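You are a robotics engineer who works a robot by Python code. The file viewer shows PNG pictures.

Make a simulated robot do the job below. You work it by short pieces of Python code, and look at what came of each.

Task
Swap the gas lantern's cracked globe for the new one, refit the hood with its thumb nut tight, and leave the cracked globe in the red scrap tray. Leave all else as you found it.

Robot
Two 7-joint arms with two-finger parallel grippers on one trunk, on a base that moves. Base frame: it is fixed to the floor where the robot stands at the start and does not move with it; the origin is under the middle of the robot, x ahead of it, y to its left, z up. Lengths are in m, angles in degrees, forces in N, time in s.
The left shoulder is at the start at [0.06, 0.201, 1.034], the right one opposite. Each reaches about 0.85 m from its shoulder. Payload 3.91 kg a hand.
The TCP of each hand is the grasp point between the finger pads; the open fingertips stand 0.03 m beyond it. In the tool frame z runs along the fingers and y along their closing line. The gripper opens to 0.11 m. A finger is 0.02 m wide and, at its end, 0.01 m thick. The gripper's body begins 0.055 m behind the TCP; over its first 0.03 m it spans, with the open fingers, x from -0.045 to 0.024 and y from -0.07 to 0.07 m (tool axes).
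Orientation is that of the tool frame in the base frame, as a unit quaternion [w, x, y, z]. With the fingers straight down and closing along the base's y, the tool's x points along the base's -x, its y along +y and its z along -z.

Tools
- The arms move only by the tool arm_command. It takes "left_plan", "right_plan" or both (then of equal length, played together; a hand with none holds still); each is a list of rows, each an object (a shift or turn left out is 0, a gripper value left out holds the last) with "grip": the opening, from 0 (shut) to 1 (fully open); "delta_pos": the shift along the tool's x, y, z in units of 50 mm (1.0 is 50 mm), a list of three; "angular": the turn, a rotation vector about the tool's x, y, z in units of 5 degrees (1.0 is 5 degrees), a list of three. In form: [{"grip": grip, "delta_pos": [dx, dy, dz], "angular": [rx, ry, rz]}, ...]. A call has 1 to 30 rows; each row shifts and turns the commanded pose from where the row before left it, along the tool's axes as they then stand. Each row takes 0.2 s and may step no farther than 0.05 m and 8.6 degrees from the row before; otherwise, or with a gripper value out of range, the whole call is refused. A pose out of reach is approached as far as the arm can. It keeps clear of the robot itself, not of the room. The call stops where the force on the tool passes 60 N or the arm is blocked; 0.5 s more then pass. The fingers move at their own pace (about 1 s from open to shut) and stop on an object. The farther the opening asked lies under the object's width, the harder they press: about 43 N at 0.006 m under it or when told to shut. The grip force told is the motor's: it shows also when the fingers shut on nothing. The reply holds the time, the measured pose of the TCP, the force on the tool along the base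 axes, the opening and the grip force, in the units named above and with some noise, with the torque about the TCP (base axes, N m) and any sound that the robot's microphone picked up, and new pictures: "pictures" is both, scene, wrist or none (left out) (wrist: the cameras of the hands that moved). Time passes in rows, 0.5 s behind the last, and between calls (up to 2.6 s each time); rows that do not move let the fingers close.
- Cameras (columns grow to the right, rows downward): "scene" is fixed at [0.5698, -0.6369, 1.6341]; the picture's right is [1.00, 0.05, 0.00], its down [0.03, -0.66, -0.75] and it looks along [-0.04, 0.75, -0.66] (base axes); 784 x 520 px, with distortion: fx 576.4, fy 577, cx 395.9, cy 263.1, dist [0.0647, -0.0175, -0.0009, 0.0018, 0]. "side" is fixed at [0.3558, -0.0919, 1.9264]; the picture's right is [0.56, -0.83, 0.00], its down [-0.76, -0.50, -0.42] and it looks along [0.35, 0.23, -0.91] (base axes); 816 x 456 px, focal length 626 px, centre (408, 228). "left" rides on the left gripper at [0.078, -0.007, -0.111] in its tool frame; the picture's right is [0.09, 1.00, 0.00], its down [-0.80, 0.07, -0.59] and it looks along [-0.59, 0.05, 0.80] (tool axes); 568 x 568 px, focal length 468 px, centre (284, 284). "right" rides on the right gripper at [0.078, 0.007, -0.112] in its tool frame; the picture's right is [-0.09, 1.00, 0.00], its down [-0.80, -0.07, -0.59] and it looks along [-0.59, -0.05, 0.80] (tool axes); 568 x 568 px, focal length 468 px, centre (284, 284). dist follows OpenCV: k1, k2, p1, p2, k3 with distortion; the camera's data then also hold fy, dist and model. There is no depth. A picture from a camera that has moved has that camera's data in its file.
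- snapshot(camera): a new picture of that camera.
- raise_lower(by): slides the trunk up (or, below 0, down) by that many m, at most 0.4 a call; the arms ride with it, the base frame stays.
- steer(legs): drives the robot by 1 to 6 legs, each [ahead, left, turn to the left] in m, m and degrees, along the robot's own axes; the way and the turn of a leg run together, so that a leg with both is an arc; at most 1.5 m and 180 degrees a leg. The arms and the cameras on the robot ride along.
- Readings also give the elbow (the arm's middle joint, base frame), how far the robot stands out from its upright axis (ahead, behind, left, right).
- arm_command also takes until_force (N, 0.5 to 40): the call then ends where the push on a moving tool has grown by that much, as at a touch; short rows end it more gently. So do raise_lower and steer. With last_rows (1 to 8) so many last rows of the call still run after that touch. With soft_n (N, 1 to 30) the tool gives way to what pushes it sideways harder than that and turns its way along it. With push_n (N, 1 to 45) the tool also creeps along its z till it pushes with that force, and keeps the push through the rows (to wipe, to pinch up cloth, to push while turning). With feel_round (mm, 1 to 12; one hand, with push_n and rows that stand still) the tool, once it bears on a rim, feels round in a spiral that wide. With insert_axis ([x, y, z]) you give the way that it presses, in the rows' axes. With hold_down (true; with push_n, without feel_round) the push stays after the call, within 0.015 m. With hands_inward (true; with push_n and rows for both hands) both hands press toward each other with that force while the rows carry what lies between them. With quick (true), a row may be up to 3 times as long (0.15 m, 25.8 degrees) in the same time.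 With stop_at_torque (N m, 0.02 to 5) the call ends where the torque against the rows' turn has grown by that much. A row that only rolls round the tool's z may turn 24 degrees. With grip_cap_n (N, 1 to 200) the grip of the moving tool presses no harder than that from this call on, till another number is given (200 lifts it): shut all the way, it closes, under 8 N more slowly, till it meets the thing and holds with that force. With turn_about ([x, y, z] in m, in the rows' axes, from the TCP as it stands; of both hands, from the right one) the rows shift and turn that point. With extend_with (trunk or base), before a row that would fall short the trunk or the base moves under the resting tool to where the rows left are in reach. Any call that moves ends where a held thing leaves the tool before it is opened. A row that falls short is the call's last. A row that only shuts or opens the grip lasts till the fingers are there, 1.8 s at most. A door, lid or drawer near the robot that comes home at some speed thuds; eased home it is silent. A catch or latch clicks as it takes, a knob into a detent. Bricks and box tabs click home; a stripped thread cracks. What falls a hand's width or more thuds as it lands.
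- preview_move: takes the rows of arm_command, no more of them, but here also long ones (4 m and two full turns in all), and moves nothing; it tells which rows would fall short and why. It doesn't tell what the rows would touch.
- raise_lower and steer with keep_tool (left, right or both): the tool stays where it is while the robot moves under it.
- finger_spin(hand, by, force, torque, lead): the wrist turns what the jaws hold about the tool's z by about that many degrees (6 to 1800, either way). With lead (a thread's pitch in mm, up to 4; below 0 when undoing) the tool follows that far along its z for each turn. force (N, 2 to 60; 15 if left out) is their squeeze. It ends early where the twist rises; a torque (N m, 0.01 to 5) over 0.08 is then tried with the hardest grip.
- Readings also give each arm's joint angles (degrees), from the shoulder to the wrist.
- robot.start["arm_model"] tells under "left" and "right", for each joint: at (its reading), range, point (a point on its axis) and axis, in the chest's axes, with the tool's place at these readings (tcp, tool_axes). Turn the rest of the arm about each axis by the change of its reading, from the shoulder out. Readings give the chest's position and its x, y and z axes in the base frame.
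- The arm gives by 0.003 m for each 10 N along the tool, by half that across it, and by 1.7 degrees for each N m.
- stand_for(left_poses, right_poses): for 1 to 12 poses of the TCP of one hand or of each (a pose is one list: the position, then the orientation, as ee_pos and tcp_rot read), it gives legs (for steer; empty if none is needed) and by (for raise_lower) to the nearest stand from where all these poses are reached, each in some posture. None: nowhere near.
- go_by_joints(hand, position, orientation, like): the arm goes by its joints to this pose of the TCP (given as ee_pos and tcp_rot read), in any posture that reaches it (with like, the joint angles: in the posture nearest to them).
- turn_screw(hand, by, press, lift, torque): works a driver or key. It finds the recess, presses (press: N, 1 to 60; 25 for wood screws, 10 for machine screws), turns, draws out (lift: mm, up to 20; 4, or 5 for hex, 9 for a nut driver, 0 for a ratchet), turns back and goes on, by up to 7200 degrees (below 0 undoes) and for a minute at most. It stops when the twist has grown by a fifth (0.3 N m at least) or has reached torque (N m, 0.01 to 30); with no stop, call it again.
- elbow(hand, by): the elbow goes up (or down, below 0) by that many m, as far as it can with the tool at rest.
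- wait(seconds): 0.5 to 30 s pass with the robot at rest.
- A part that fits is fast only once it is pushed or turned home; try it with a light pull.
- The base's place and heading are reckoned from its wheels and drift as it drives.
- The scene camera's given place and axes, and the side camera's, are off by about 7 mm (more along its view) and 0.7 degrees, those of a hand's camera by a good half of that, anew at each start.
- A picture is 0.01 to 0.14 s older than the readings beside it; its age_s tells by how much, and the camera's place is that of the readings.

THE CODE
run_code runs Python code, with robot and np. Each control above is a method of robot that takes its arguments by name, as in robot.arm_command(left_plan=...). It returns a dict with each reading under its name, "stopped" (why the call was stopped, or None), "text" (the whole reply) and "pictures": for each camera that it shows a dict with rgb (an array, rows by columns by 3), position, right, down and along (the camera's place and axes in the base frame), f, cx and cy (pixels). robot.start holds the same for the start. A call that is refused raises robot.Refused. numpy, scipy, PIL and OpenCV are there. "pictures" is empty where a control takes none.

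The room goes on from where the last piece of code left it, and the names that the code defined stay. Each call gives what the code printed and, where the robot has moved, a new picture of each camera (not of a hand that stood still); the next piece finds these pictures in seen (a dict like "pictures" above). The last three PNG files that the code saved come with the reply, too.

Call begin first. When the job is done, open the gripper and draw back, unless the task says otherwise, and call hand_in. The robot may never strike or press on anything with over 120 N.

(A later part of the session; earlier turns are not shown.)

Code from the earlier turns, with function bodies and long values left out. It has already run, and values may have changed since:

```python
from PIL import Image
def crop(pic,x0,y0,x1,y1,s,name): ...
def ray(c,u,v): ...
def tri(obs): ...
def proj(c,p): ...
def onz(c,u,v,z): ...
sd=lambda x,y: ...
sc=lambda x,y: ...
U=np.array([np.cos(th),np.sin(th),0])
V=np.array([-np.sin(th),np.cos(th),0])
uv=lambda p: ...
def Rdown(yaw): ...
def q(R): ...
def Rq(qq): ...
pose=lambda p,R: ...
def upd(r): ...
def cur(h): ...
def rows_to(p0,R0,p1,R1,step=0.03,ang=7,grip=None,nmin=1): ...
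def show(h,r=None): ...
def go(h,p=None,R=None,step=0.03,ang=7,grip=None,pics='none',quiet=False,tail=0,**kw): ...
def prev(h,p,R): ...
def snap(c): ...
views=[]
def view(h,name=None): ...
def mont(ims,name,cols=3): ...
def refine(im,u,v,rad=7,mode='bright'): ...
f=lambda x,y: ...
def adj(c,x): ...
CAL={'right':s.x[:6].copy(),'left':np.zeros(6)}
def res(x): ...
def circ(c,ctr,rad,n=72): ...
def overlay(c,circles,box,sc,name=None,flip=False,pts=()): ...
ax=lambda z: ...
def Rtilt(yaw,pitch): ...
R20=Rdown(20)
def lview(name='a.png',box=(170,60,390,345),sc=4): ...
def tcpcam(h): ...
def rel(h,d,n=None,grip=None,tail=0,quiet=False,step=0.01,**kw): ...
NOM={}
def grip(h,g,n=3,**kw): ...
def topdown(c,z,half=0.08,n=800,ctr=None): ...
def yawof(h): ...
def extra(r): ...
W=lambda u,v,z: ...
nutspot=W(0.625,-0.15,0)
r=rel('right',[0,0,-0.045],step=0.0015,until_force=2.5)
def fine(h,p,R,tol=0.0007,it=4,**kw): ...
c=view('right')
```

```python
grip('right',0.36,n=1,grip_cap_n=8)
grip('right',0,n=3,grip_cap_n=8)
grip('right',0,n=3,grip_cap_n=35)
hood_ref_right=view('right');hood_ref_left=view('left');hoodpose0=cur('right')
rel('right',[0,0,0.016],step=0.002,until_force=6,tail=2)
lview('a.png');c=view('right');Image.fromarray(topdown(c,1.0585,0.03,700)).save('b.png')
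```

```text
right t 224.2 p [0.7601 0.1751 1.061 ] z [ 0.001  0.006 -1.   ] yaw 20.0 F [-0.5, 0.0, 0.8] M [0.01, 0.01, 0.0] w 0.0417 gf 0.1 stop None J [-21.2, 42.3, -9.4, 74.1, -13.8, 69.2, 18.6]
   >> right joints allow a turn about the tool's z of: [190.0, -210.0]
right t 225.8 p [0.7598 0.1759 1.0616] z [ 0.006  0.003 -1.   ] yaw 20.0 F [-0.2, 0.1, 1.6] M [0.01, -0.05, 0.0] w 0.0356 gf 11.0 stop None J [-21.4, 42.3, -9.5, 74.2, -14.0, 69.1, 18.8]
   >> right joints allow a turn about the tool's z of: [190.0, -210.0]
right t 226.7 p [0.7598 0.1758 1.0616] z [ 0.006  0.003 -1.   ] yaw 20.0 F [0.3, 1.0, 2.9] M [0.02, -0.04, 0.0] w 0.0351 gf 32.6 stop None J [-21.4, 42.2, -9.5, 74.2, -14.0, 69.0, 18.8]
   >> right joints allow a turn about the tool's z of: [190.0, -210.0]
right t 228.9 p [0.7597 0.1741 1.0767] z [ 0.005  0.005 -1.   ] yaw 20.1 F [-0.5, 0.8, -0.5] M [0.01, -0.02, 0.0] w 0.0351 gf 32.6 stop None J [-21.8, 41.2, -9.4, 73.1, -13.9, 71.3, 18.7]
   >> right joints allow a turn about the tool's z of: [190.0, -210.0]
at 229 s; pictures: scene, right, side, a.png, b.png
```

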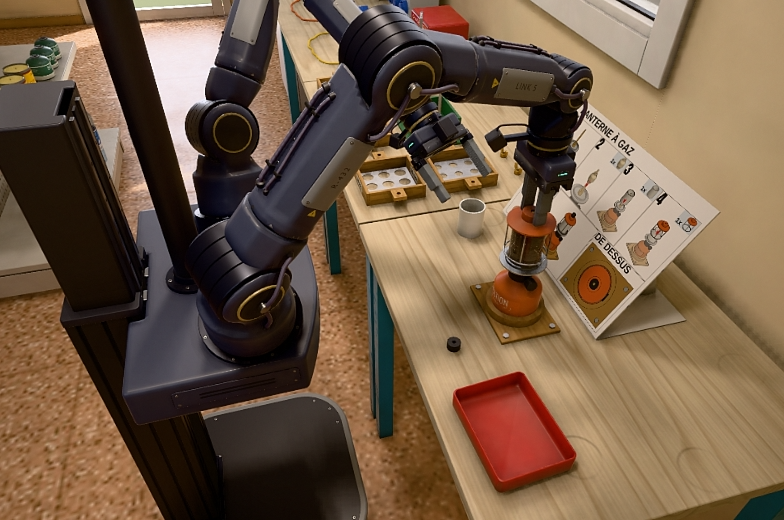

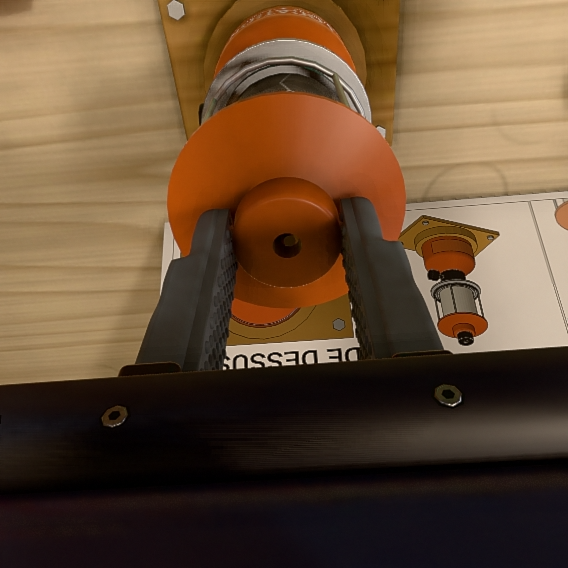

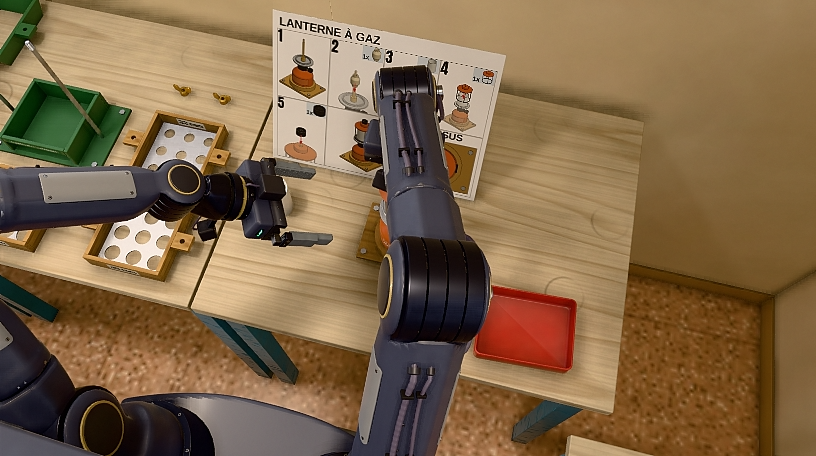

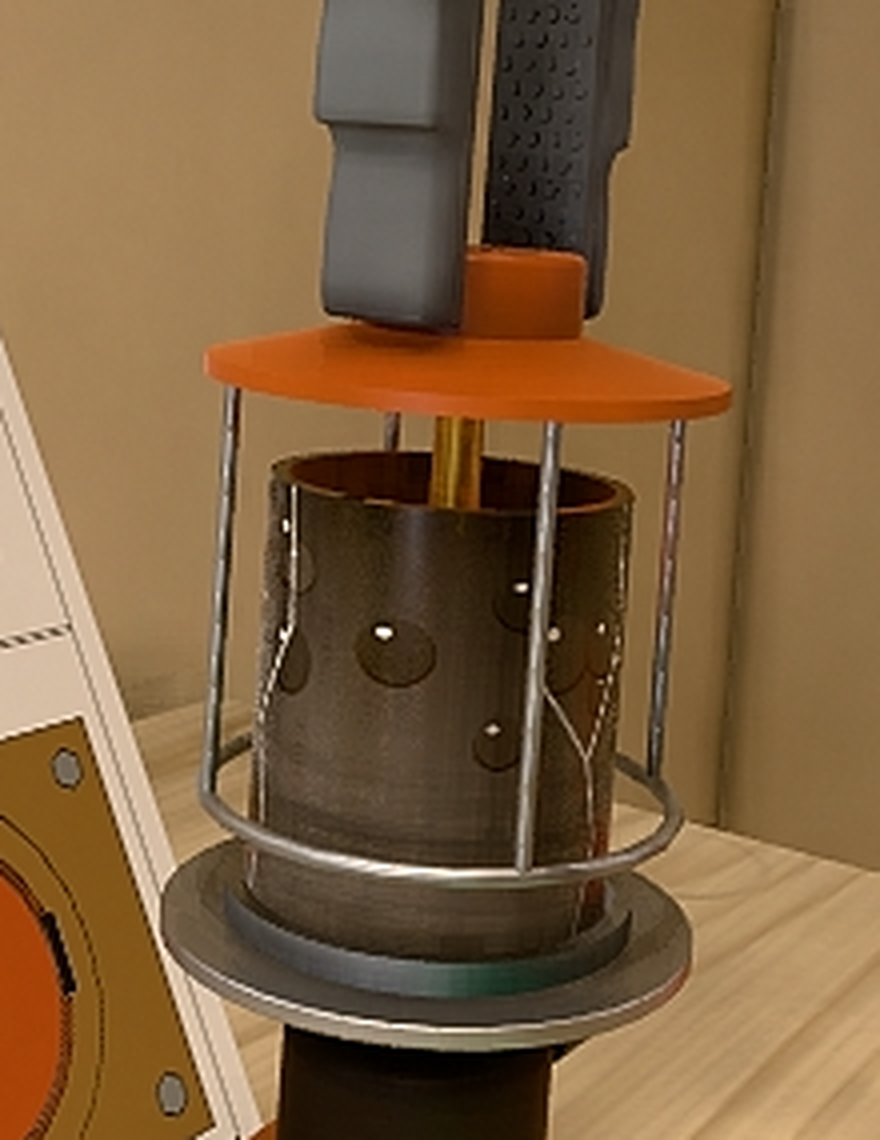

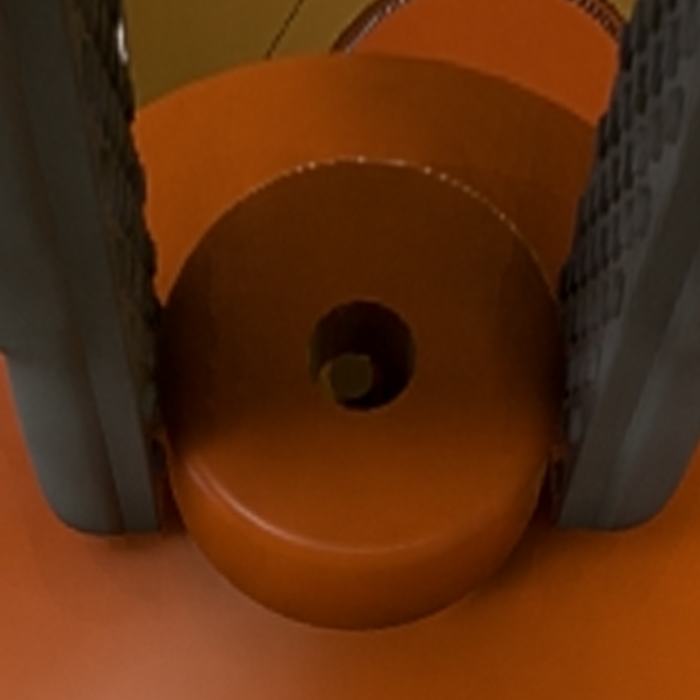

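```python
hood_lift16_left=views[-2]
r=rel('right',[0,0,0.05],step=0.004,until_force=4,tail=1)
lview('a.png')
if not r['stopped']:
    r=rel('right',[0,0,0.065],step=0.005,until_force=4,tail=1)
lview('b.png');
```

```text
right t 232.0 p [0.7599 0.1754 1.1259] z [ 0.005  0.005 -1.   ] yaw 20.1 F [0.1, 0.1, -0.8] M [0.03, 0.04, -0.03] w 0.0351 gf 32.6 stop None J [-23.3, 39.1, -9.2, 67.6, -13.7, 79.2, 18.3]
   >> right joints allow a turn about the tool's z of: [190.0, -210.0]
right t 235.0 p [0.7587 0.175  1.1891] z [ 0.005  0.005 -1.   ] yaw 20.1 F [0.5, 0.0, -0.6] M [-0.03, 0.01, 0.0] w 0.0351 gf 33.0 stop None J [-25.0, 38.2, -8.9, 57.7, -13.6, 90.2, 17.5]
   >> right joints allow a turn about the tool's z of: [170.0, -200.0]
at 235 s; pictures: scene, right, side, a.png, b.png
```

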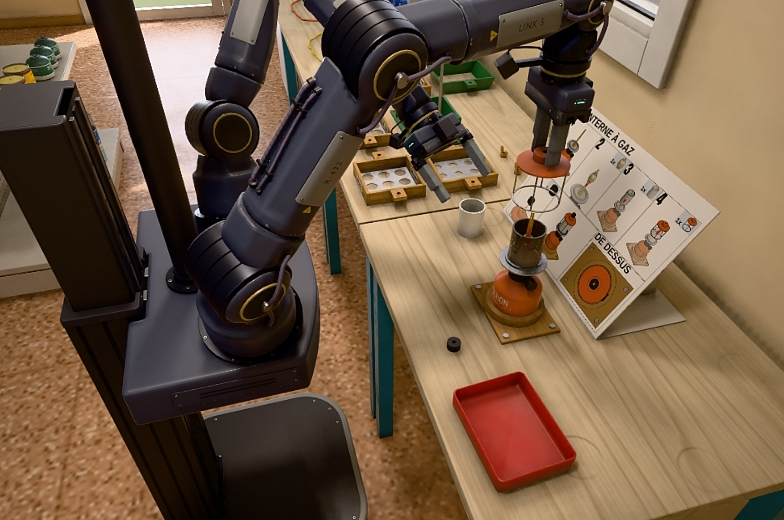

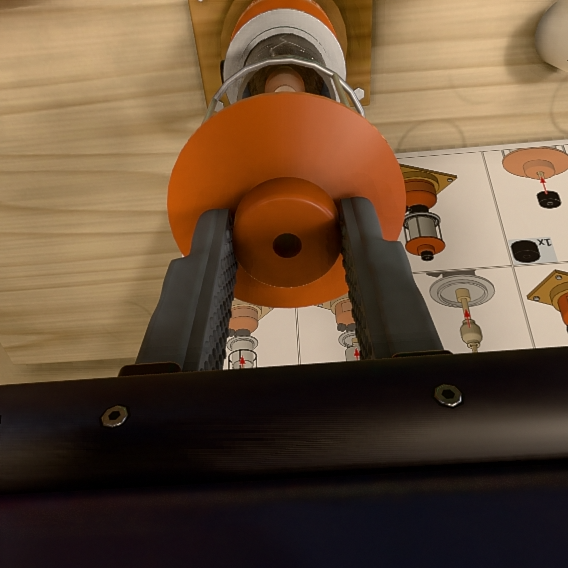

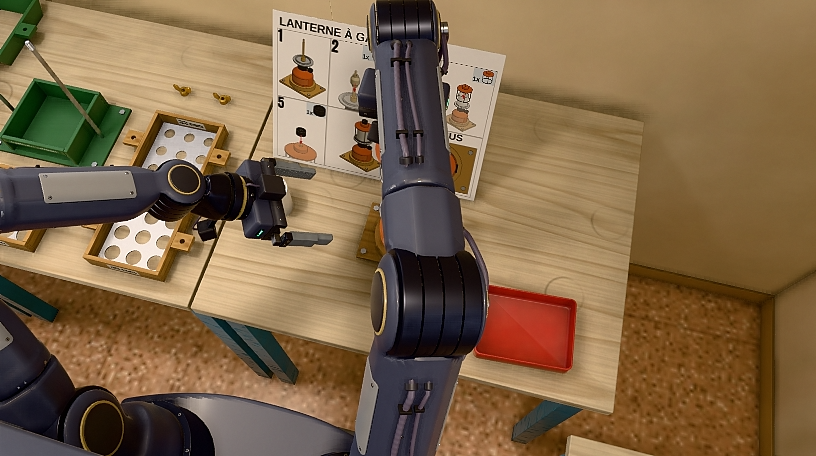

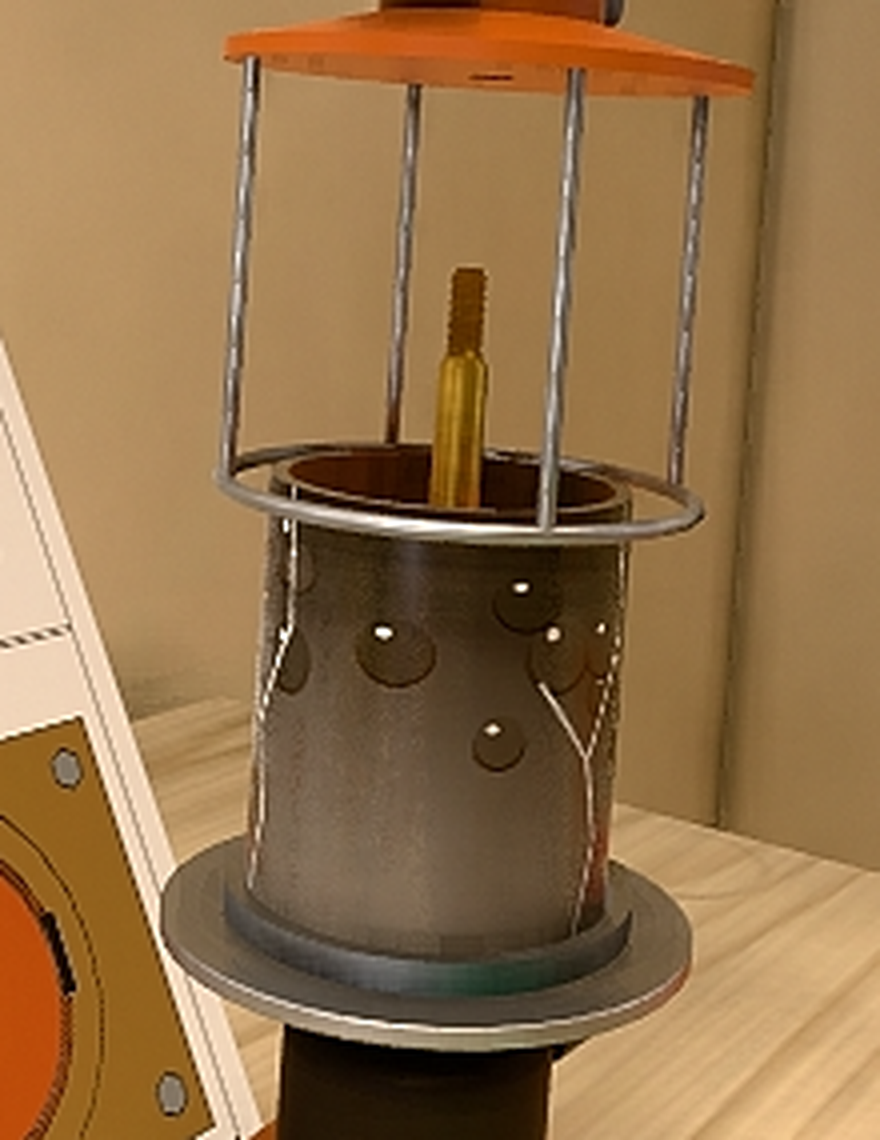

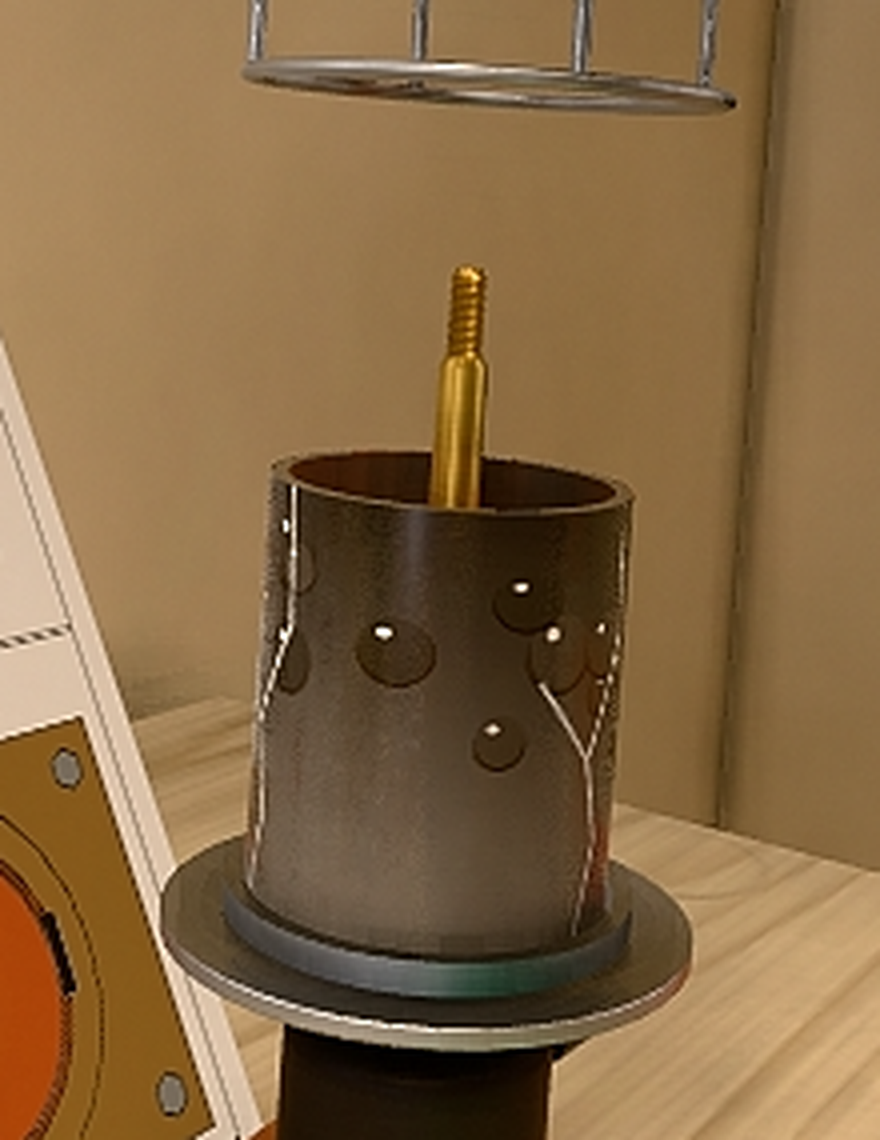

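```python
hoodspot=W(0.805,-0.335,0)
prev('right',hoodspot+[0,0,0.93],R20)
go('right',hoodspot+[0,0,1.19],R20,step=0.02,quiet=True)
go('right',hoodspot+[0,0,0.955],R20,step=0.02,tail=1)
fine('right',hoodspot+[0,0,0.955],R20,tol=0.001,it=2)
```

```text
every row is in reach
right t 241.8 p [ 0.8707 -0.0434  0.9557] z [-0.005  0.007 -1.   ] yaw 20.0 F [0.5, 0.5, -1.0] M [-0.01, 0.01, -0.02] w 0.0351 gf 32.0 stop None J [7.6, 48.3, -11.5, 66.2, -11.9, 61.4, -10.3]
   >> right joints allow a turn about the tool's z of: [210.0, -180.0]
right t 244.0 p [ 0.869  -0.0467  0.9554] z [-0.005 -0.005 -1.   ] yaw 19.6 F [0.4, 0.1, -0.2] M [0.0, -0.01, 0.01] w 0.0351 gf 32.4 stop None J [7.6, 48.4, -11.9, 66.4, -12.1, 61.2, -9.9]
   >> right joints allow a turn about the tool's z of: [210.0, -180.0]
at 244 s; pictures: scene, right, side
```

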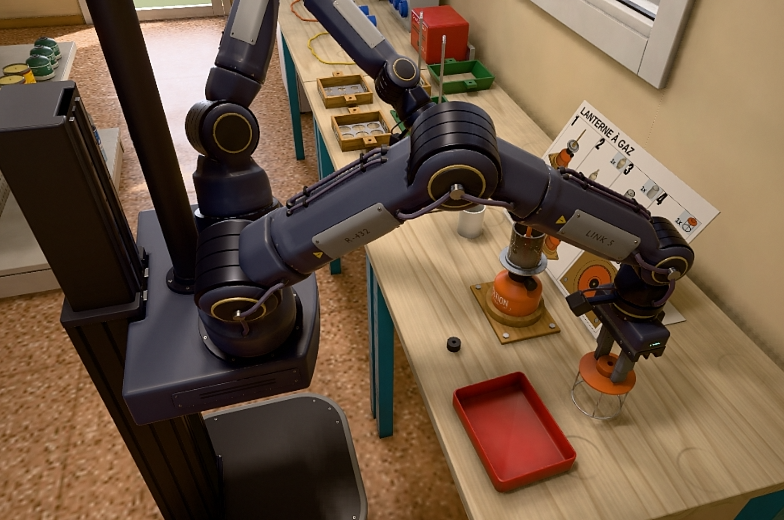

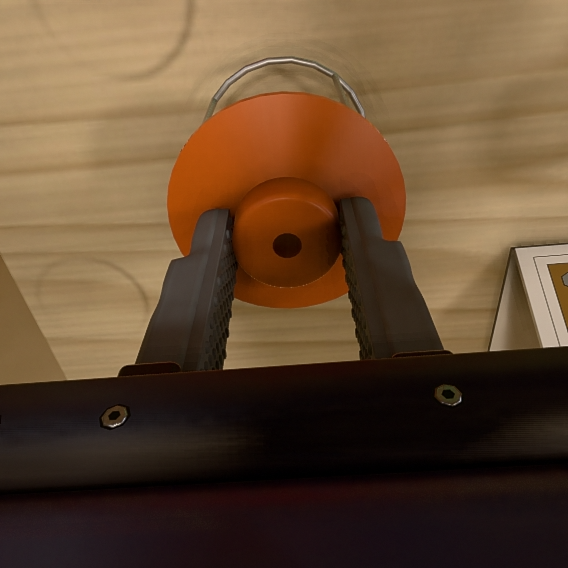

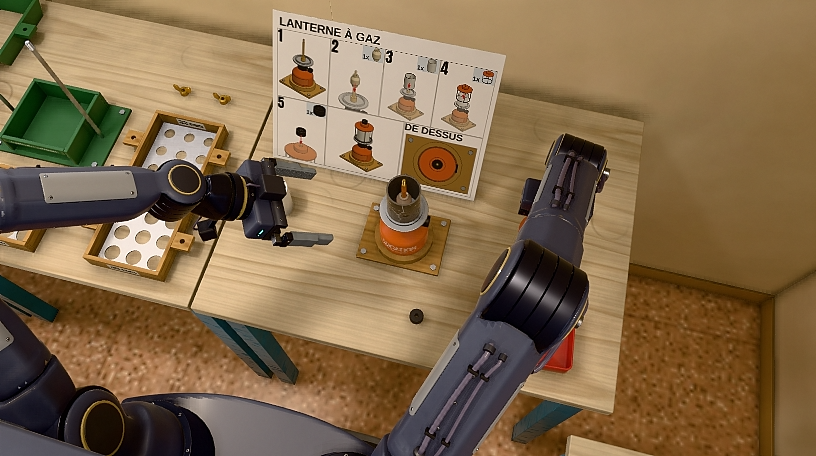

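```python
r=rel('right',[0,0,-0.039],step=0.0013,until_force=2.5)
if r['stopped']:
    upd(robot.wait(seconds=0.5));show('right')
    hoodpose1=cur('right');hood_tab_view=view('right')
    grip('right',0.55,n=2)
    hood_tab_open=view('right','a.png')
    rel('right',[0,0,0.06],step=0.01)
```

```text
right t 249.1 p [ 0.87   -0.0456  0.9288] z [-0.006 -0.003 -1.   ] yaw 19.6 F [0.0, -1.3, 0.2] M [-0.03, 0.01, -0.03] w 0.0351 gf 32.3 stop stopped in row 23 (right hand): the force on the tool changed by as much as was asked; the commanded pose now lies on the row's line, as far along as the tool got J [8.5, 50.9, -11.9, 66.7, -12.1, 58.2, -9.9]
   >> right joints allow a turn about the tool's z of: [210.0, -180.0]
   >> stopped in row 23 (right hand): the force on the tool changed by as much as was asked; the commanded pose now lies on the row's line, as far along as the tool got
right t 249.6 p [ 0.87   -0.0456  0.9288] z [-0.006 -0.003 -1.   ] yaw 19.6 F [-0.3, -0.4, -0.4] M [0.01, -0.01, 0.01] w 0.0351 gf 32.3 stop None J [8.5, 50.9, -11.9, 66.7, -12.1, 58.2, -9.9]
right t 250.7 p [ 0.8701 -0.0456  0.9289] z [-0.006 -0.003 -1.   ] yaw 19.7 F [-0.6, -0.3, -0.2] M [0.01, -0.02, 0.01] w 0.0611 gf 0.0 stop None J [8.5, 51.0, -11.9, 66.6, -12.1, 58.3, -9.9]
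   >> right joints allow a turn about the tool's z of: [210.0, -180.0]
right t 252.5 p [ 0.8709 -0.0479  0.9881] z [-0.006 -0.003 -1.   ] yaw 19.7 F [0.0, 1.0, -0.9] M [-0.01, -0.02, -0.01] w 0.0611 gf 0.0 stop None J [6.5, 45.8, -11.9, 65.0, -12.2, 65.4, -10.0]
   >> right joints allow a turn about the tool's z of: [210.0, -180.0]
at 253 s; pictures: scene, right, side, a.png
```

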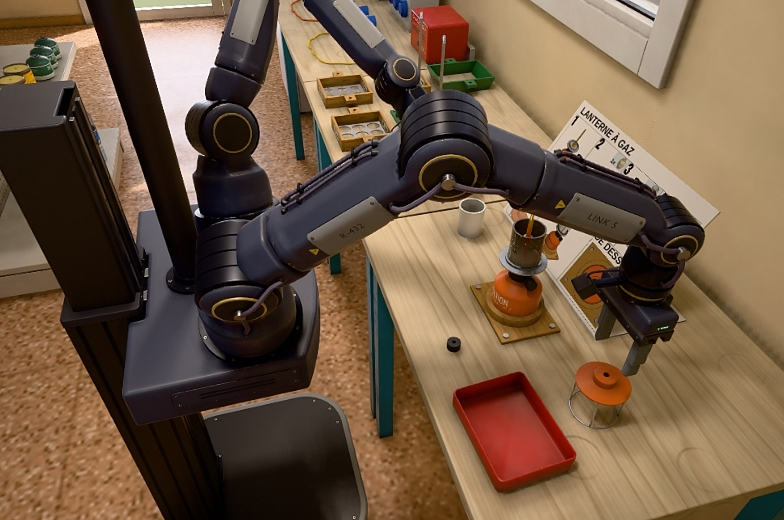

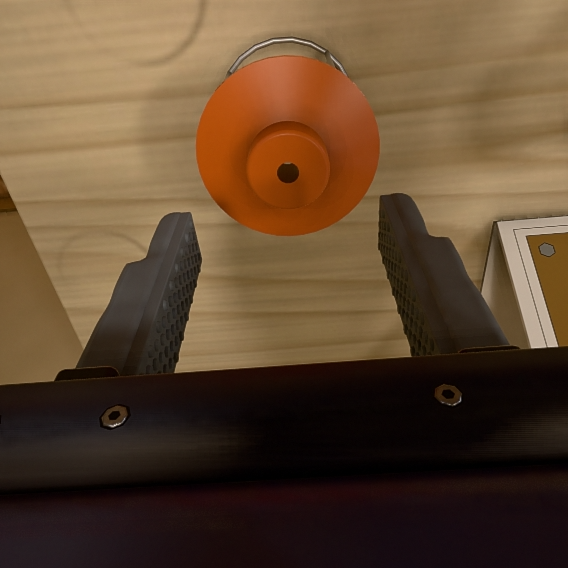

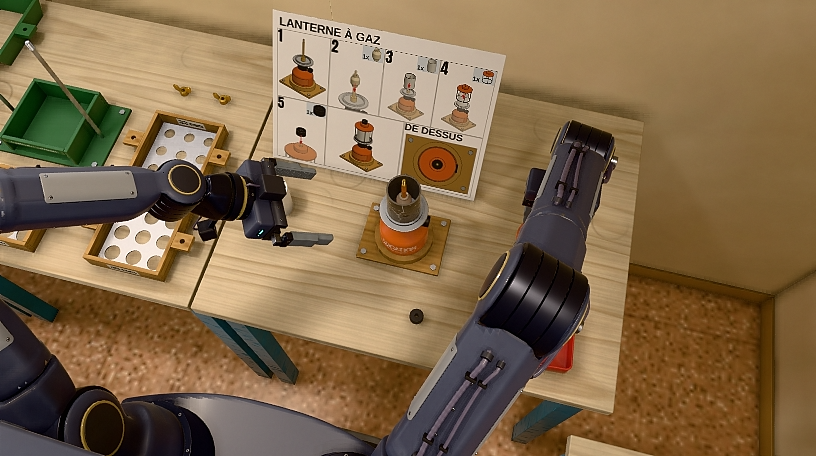

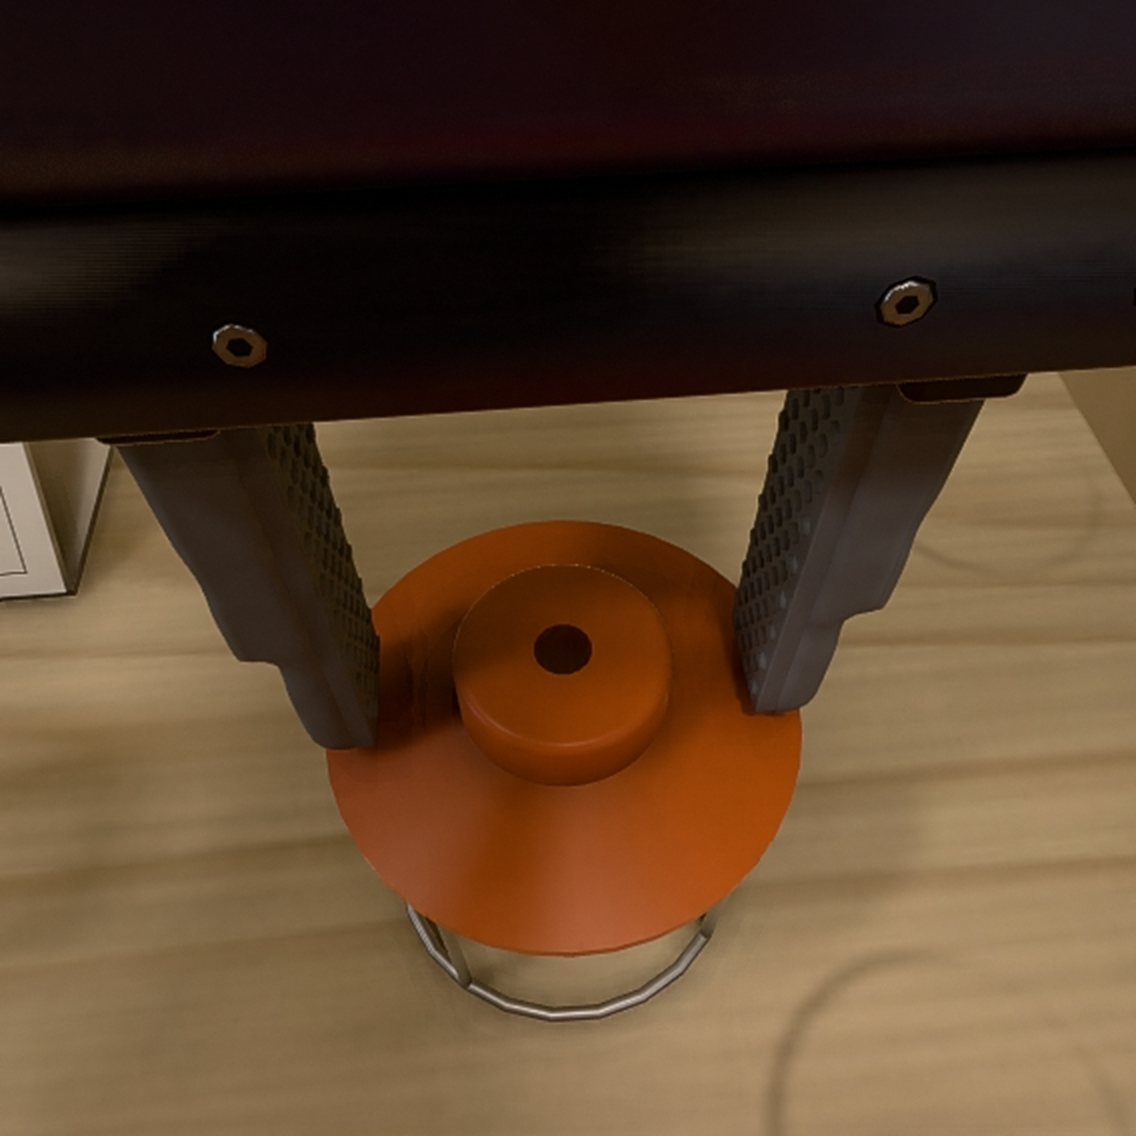

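```python
go('right',hoodspot+[0,0,1.13],R20,grip=0.8,quiet=True)
go('right',ax(1.13),R20,step=0.02,quiet=True)
fine('right',ax(1.11),R20,it=3)
c=view('right');cr=adj(c,CAL['right'])
mont([overlay(cr,[(ax(1.020),.0295),(ax(0.956),.034)],(190,0,390,240),4,flip=True),overlay(cr,[],(190,0,390,240),4,flip=True)],'a.png',2)
```

```text
right t 261.5 p [0.7593 0.1768 1.1115] z [-0.005  0.005 -1.   ] yaw 19.8 F [0.9, 0.4, -0.4] M [-0.01, -0.01, 0.01] w 0.0877 gf 0.0 stop None J [-22.4, 40.1, -8.7, 68.9, -13.7, 77.1, 18.8]
   >> right joints allow a turn about the tool's z of: [190.0, -210.0]
at 262 s; pictures: scene, right, side, a.png
```

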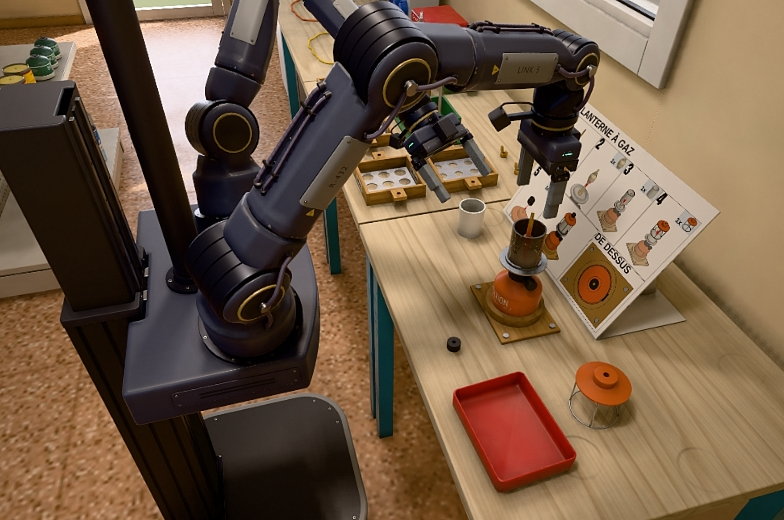

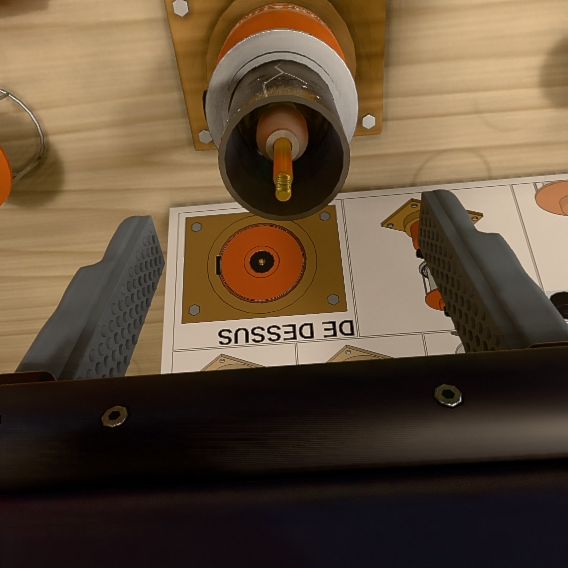

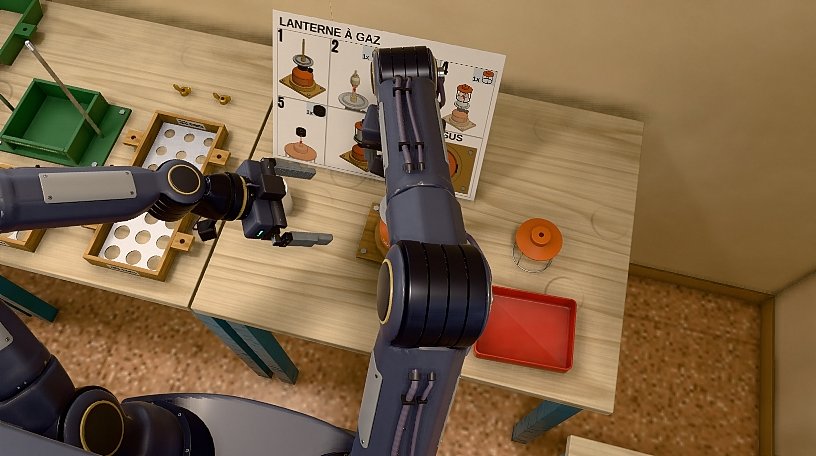

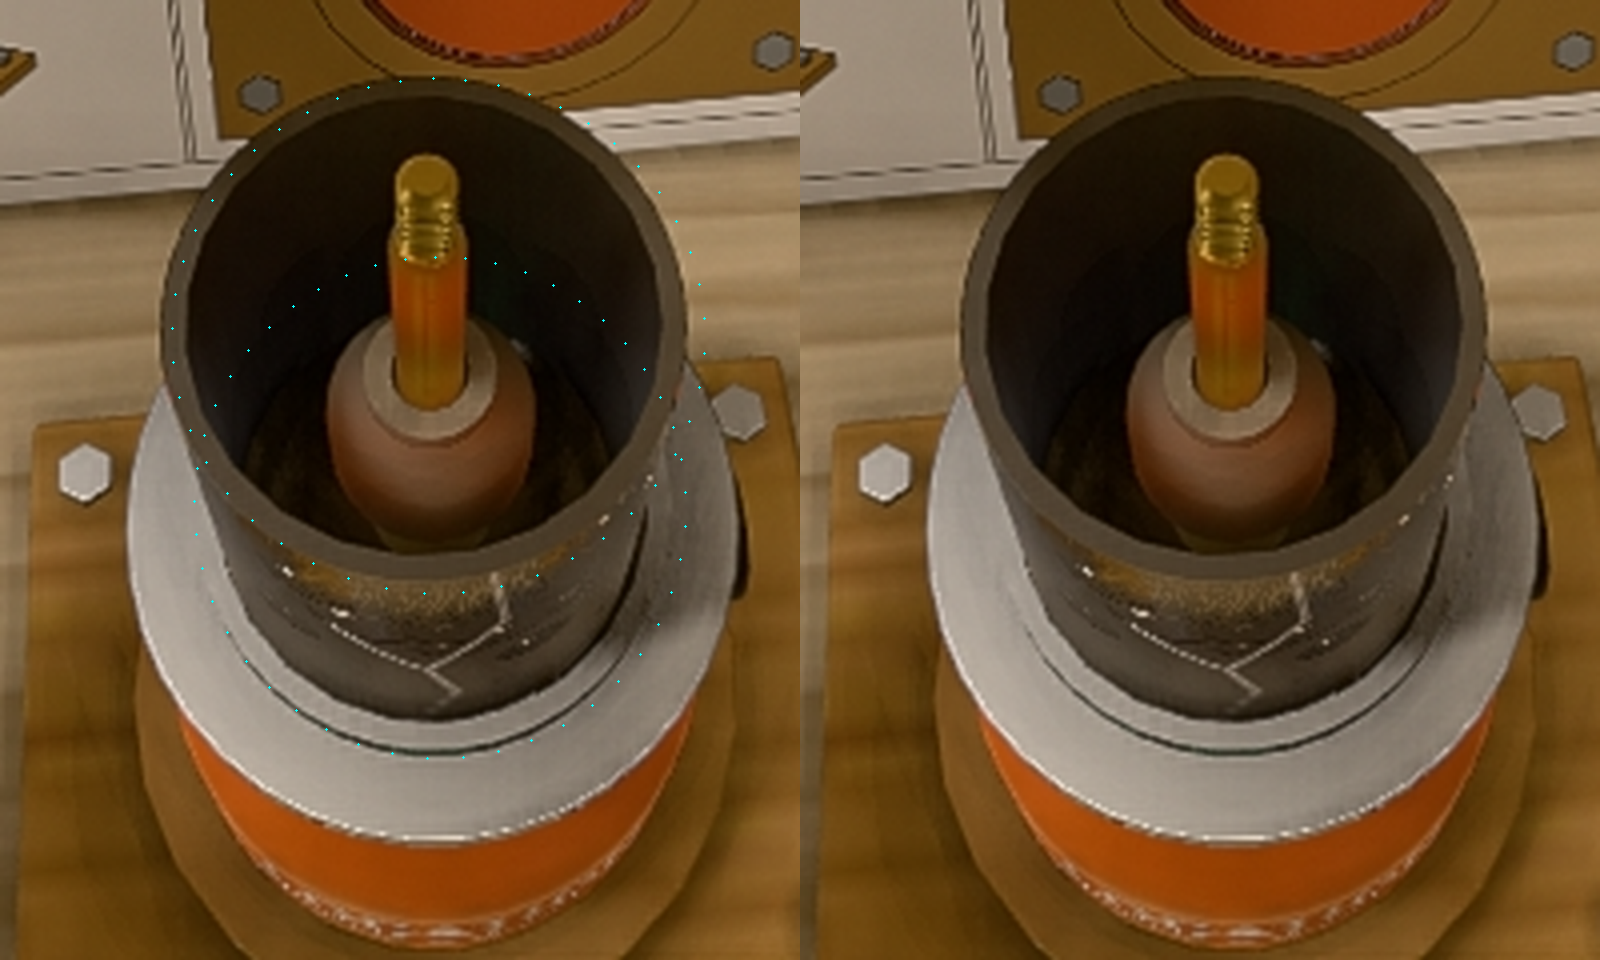

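```python
go('right',ax(1.024)+0.0005*V,R20,step=0.006,until_force=4,tail=2)
fine('right',ax(1.022)+0.0005*V,R20,it=3)
print(tcpcam('right'))
grip('right',0.60,n=1,grip_cap_n=5)
lview('a.png');view('right','b.png');
```

```text
right t 265.5 p [0.7602 0.1752 1.0229] z [ 0.001 -0.006 -1.   ] yaw 20.3 F [-0.1, 0.3, -0.5] M [0.04, 0.0, 0.01] w 0.0877 gf 0.1 stop None J [-20.0, 45.1, -9.4, 76.8, -14.8, 63.9, 19.3]
   >> right joints allow a turn about the tool's z of: [200.0, -210.0]
right t 268.9 p [0.7585 0.1739 1.0233] z [ 0.002  0.002 -1.   ] yaw 19.8 F [0.3, -0.1, -0.7] M [0.0, -0.01, 0.04] w 0.0877 gf 0.0 stop None J [-20.0, 44.6, -9.3, 77.5, -14.5, 63.4, 19.7]
   >> right joints allow a turn about the tool's z of: [200.0, -210.0]
[0.7583 0.1753 1.0208]
right t 271.4 p [0.7587 0.1736 1.0228] z [-0.004 -0.001 -1.   ] yaw 19.8 F [0.4, 0.3, 0.4] M [0.0, 0.0, 0.04] w 0.0646 gf 0.0 stop None J [-19.9, 44.8, -9.3, 77.1, -14.5, 63.9, 19.6]
   >> right joints allow a turn about the tool's z of: [200.0, -210.0]
at 271 s; pictures: scene, right, side, a.png, b.png
```

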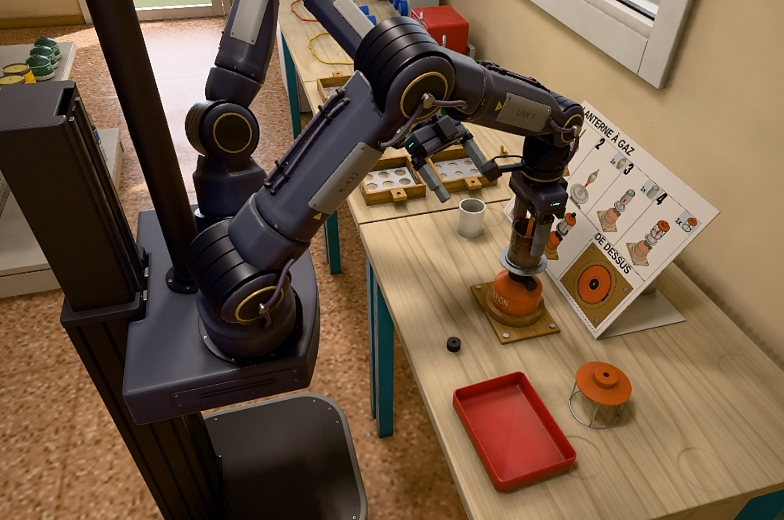

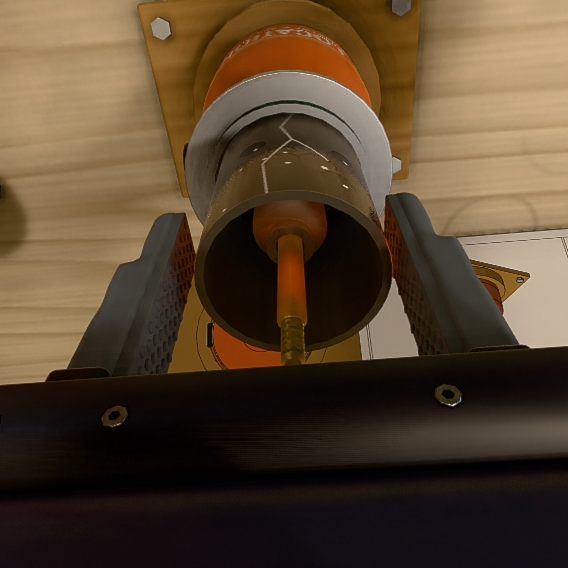

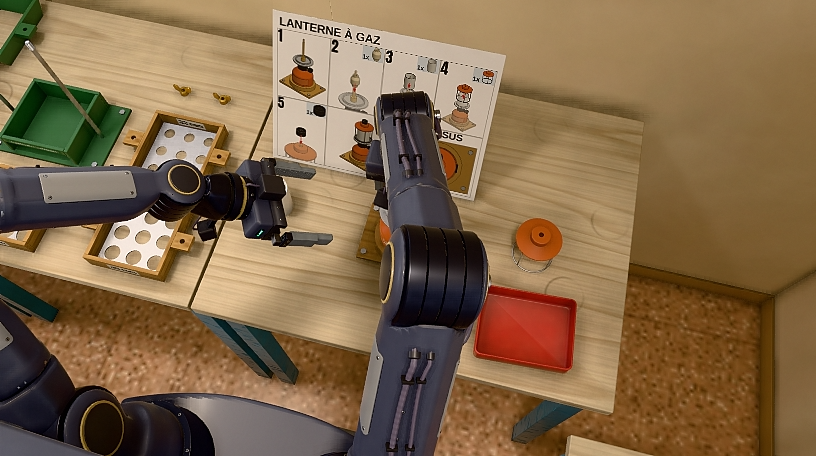

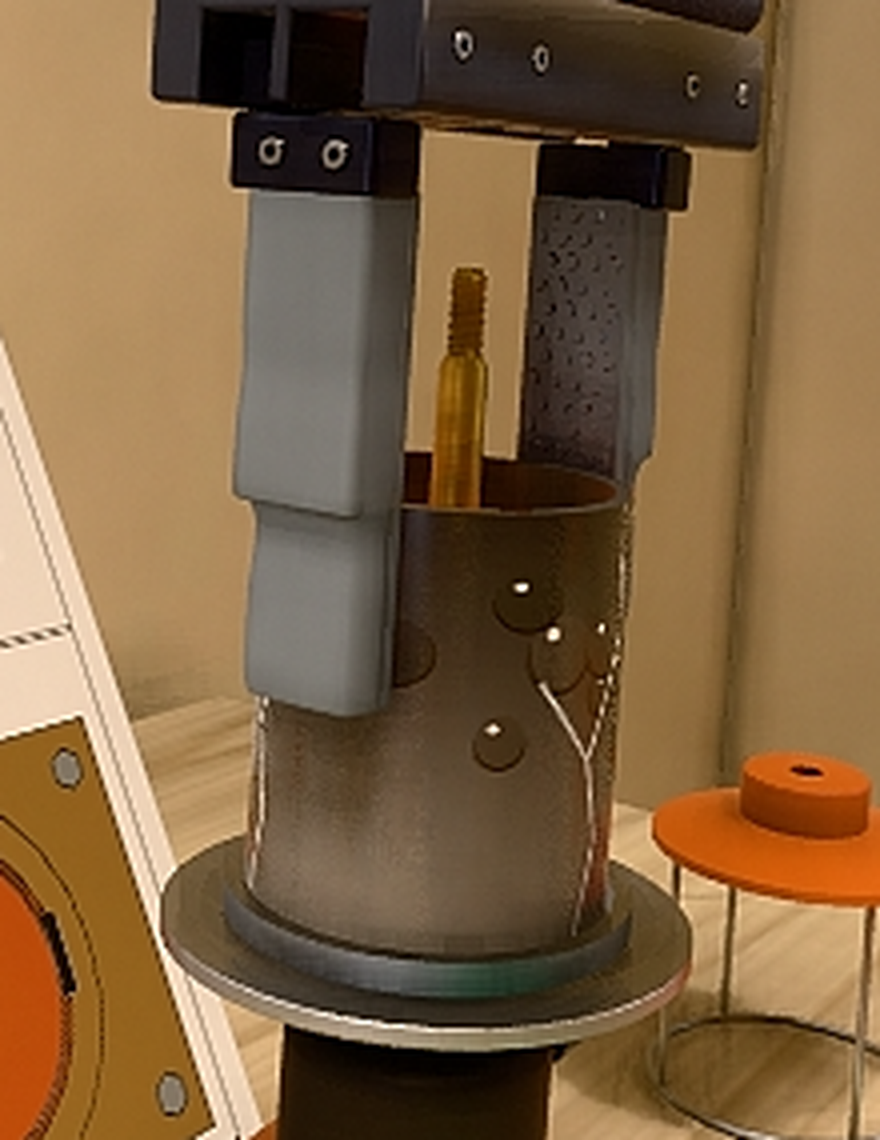

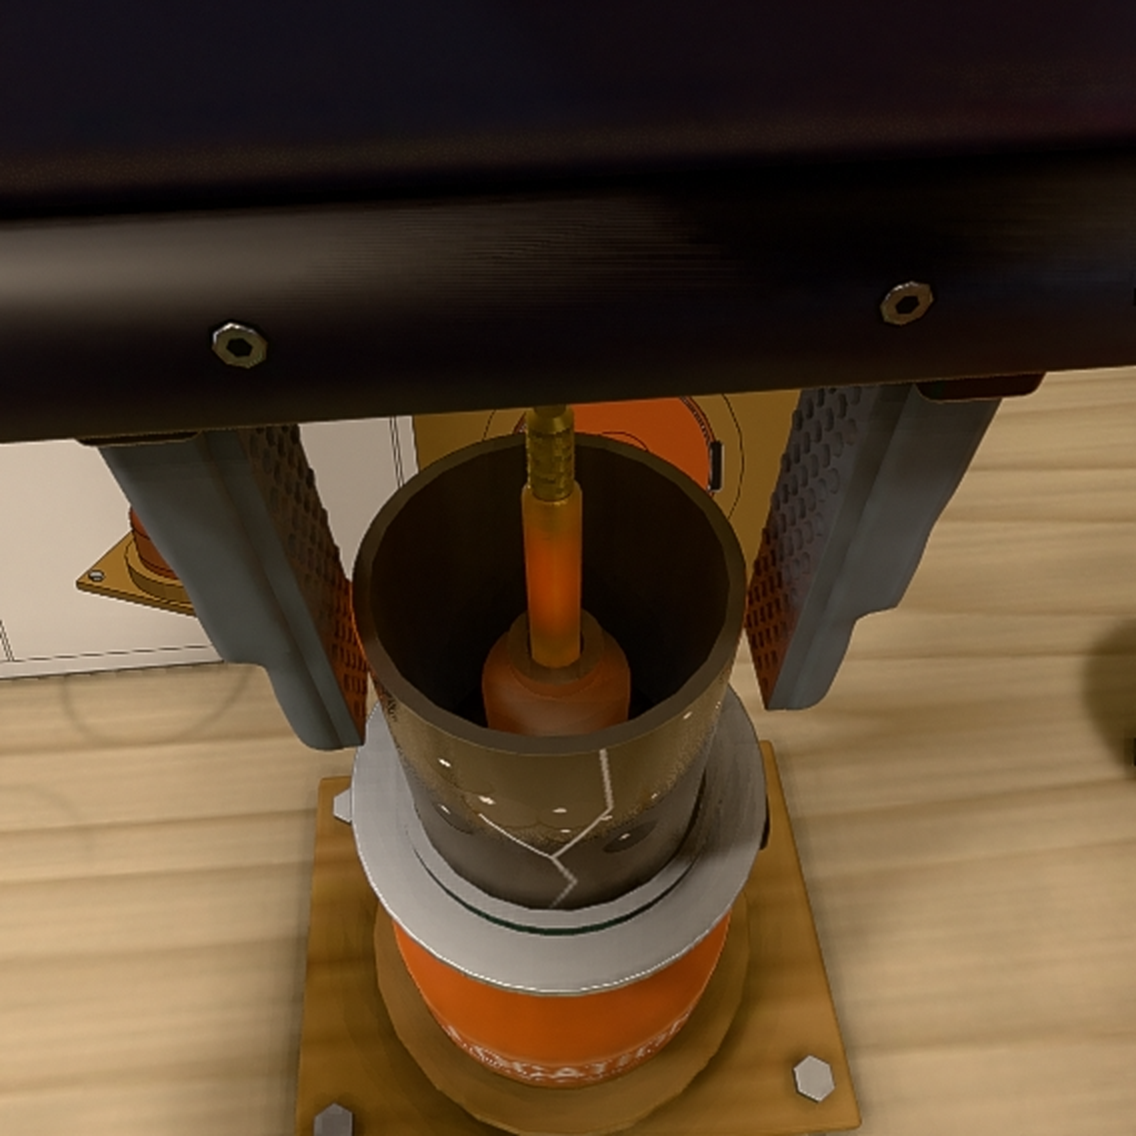

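```python
rel('right',0.0015*V+0.0008*U,n=1,tail=3)
grip('right',0,n=5,grip_cap_n=7)
globe_ref_right=view('right');globe_ref_left=view('left');globepose0=cur('right');print(tcpcam('right'))
rel('right',[0,0,0.014],step=0.002,until_force=4,tail=2)
lview('a.png');view('right','b.png');
```

```text
right t 273.1 p [0.7595 0.1759 1.0216] z [-0.006 -0.001 -1.   ] yaw 19.8 F [-0.2, -0.5, 0.7] M [-0.01, 0.02, -0.03] w 0.0677 gf 0.0 stop None J [-20.0, 45.1, -9.3, 76.8, -14.4, 64.0, 19.6]
   >> right joints allow a turn about the tool's z of: [200.0, -210.0]
right t 275.8 p [0.7582 0.1756 1.0215] z [ 0.  0. -1.] yaw 19.8 F [0.2, 0.9, 0.0] M [0.03, -0.04, 0.05] w 0.0574 gf 9.0 stop None J [-20.1, 44.8, -9.3, 77.2, -14.5, 63.6, 19.7]
   >> right joints allow a turn about the tool's z of: [200.0, -210.0]
[0.7586 0.1761 1.0207]
right t 277.8 p [0.7589 0.1755 1.0371] z [ 0.  0. -1.] yaw 19.8 F [0.5, -0.1, -1.1] M [0.0, 0.04, -0.01] w 0.0574 gf 9.2 stop None J [-20.4, 43.9, -9.2, 76.1, -14.4, 65.7, 19.6]
   >> right joints allow a turn about the tool's z of: [190.0, -210.0]
at 278 s; pictures: scene, right, side, a.png, b.png
```

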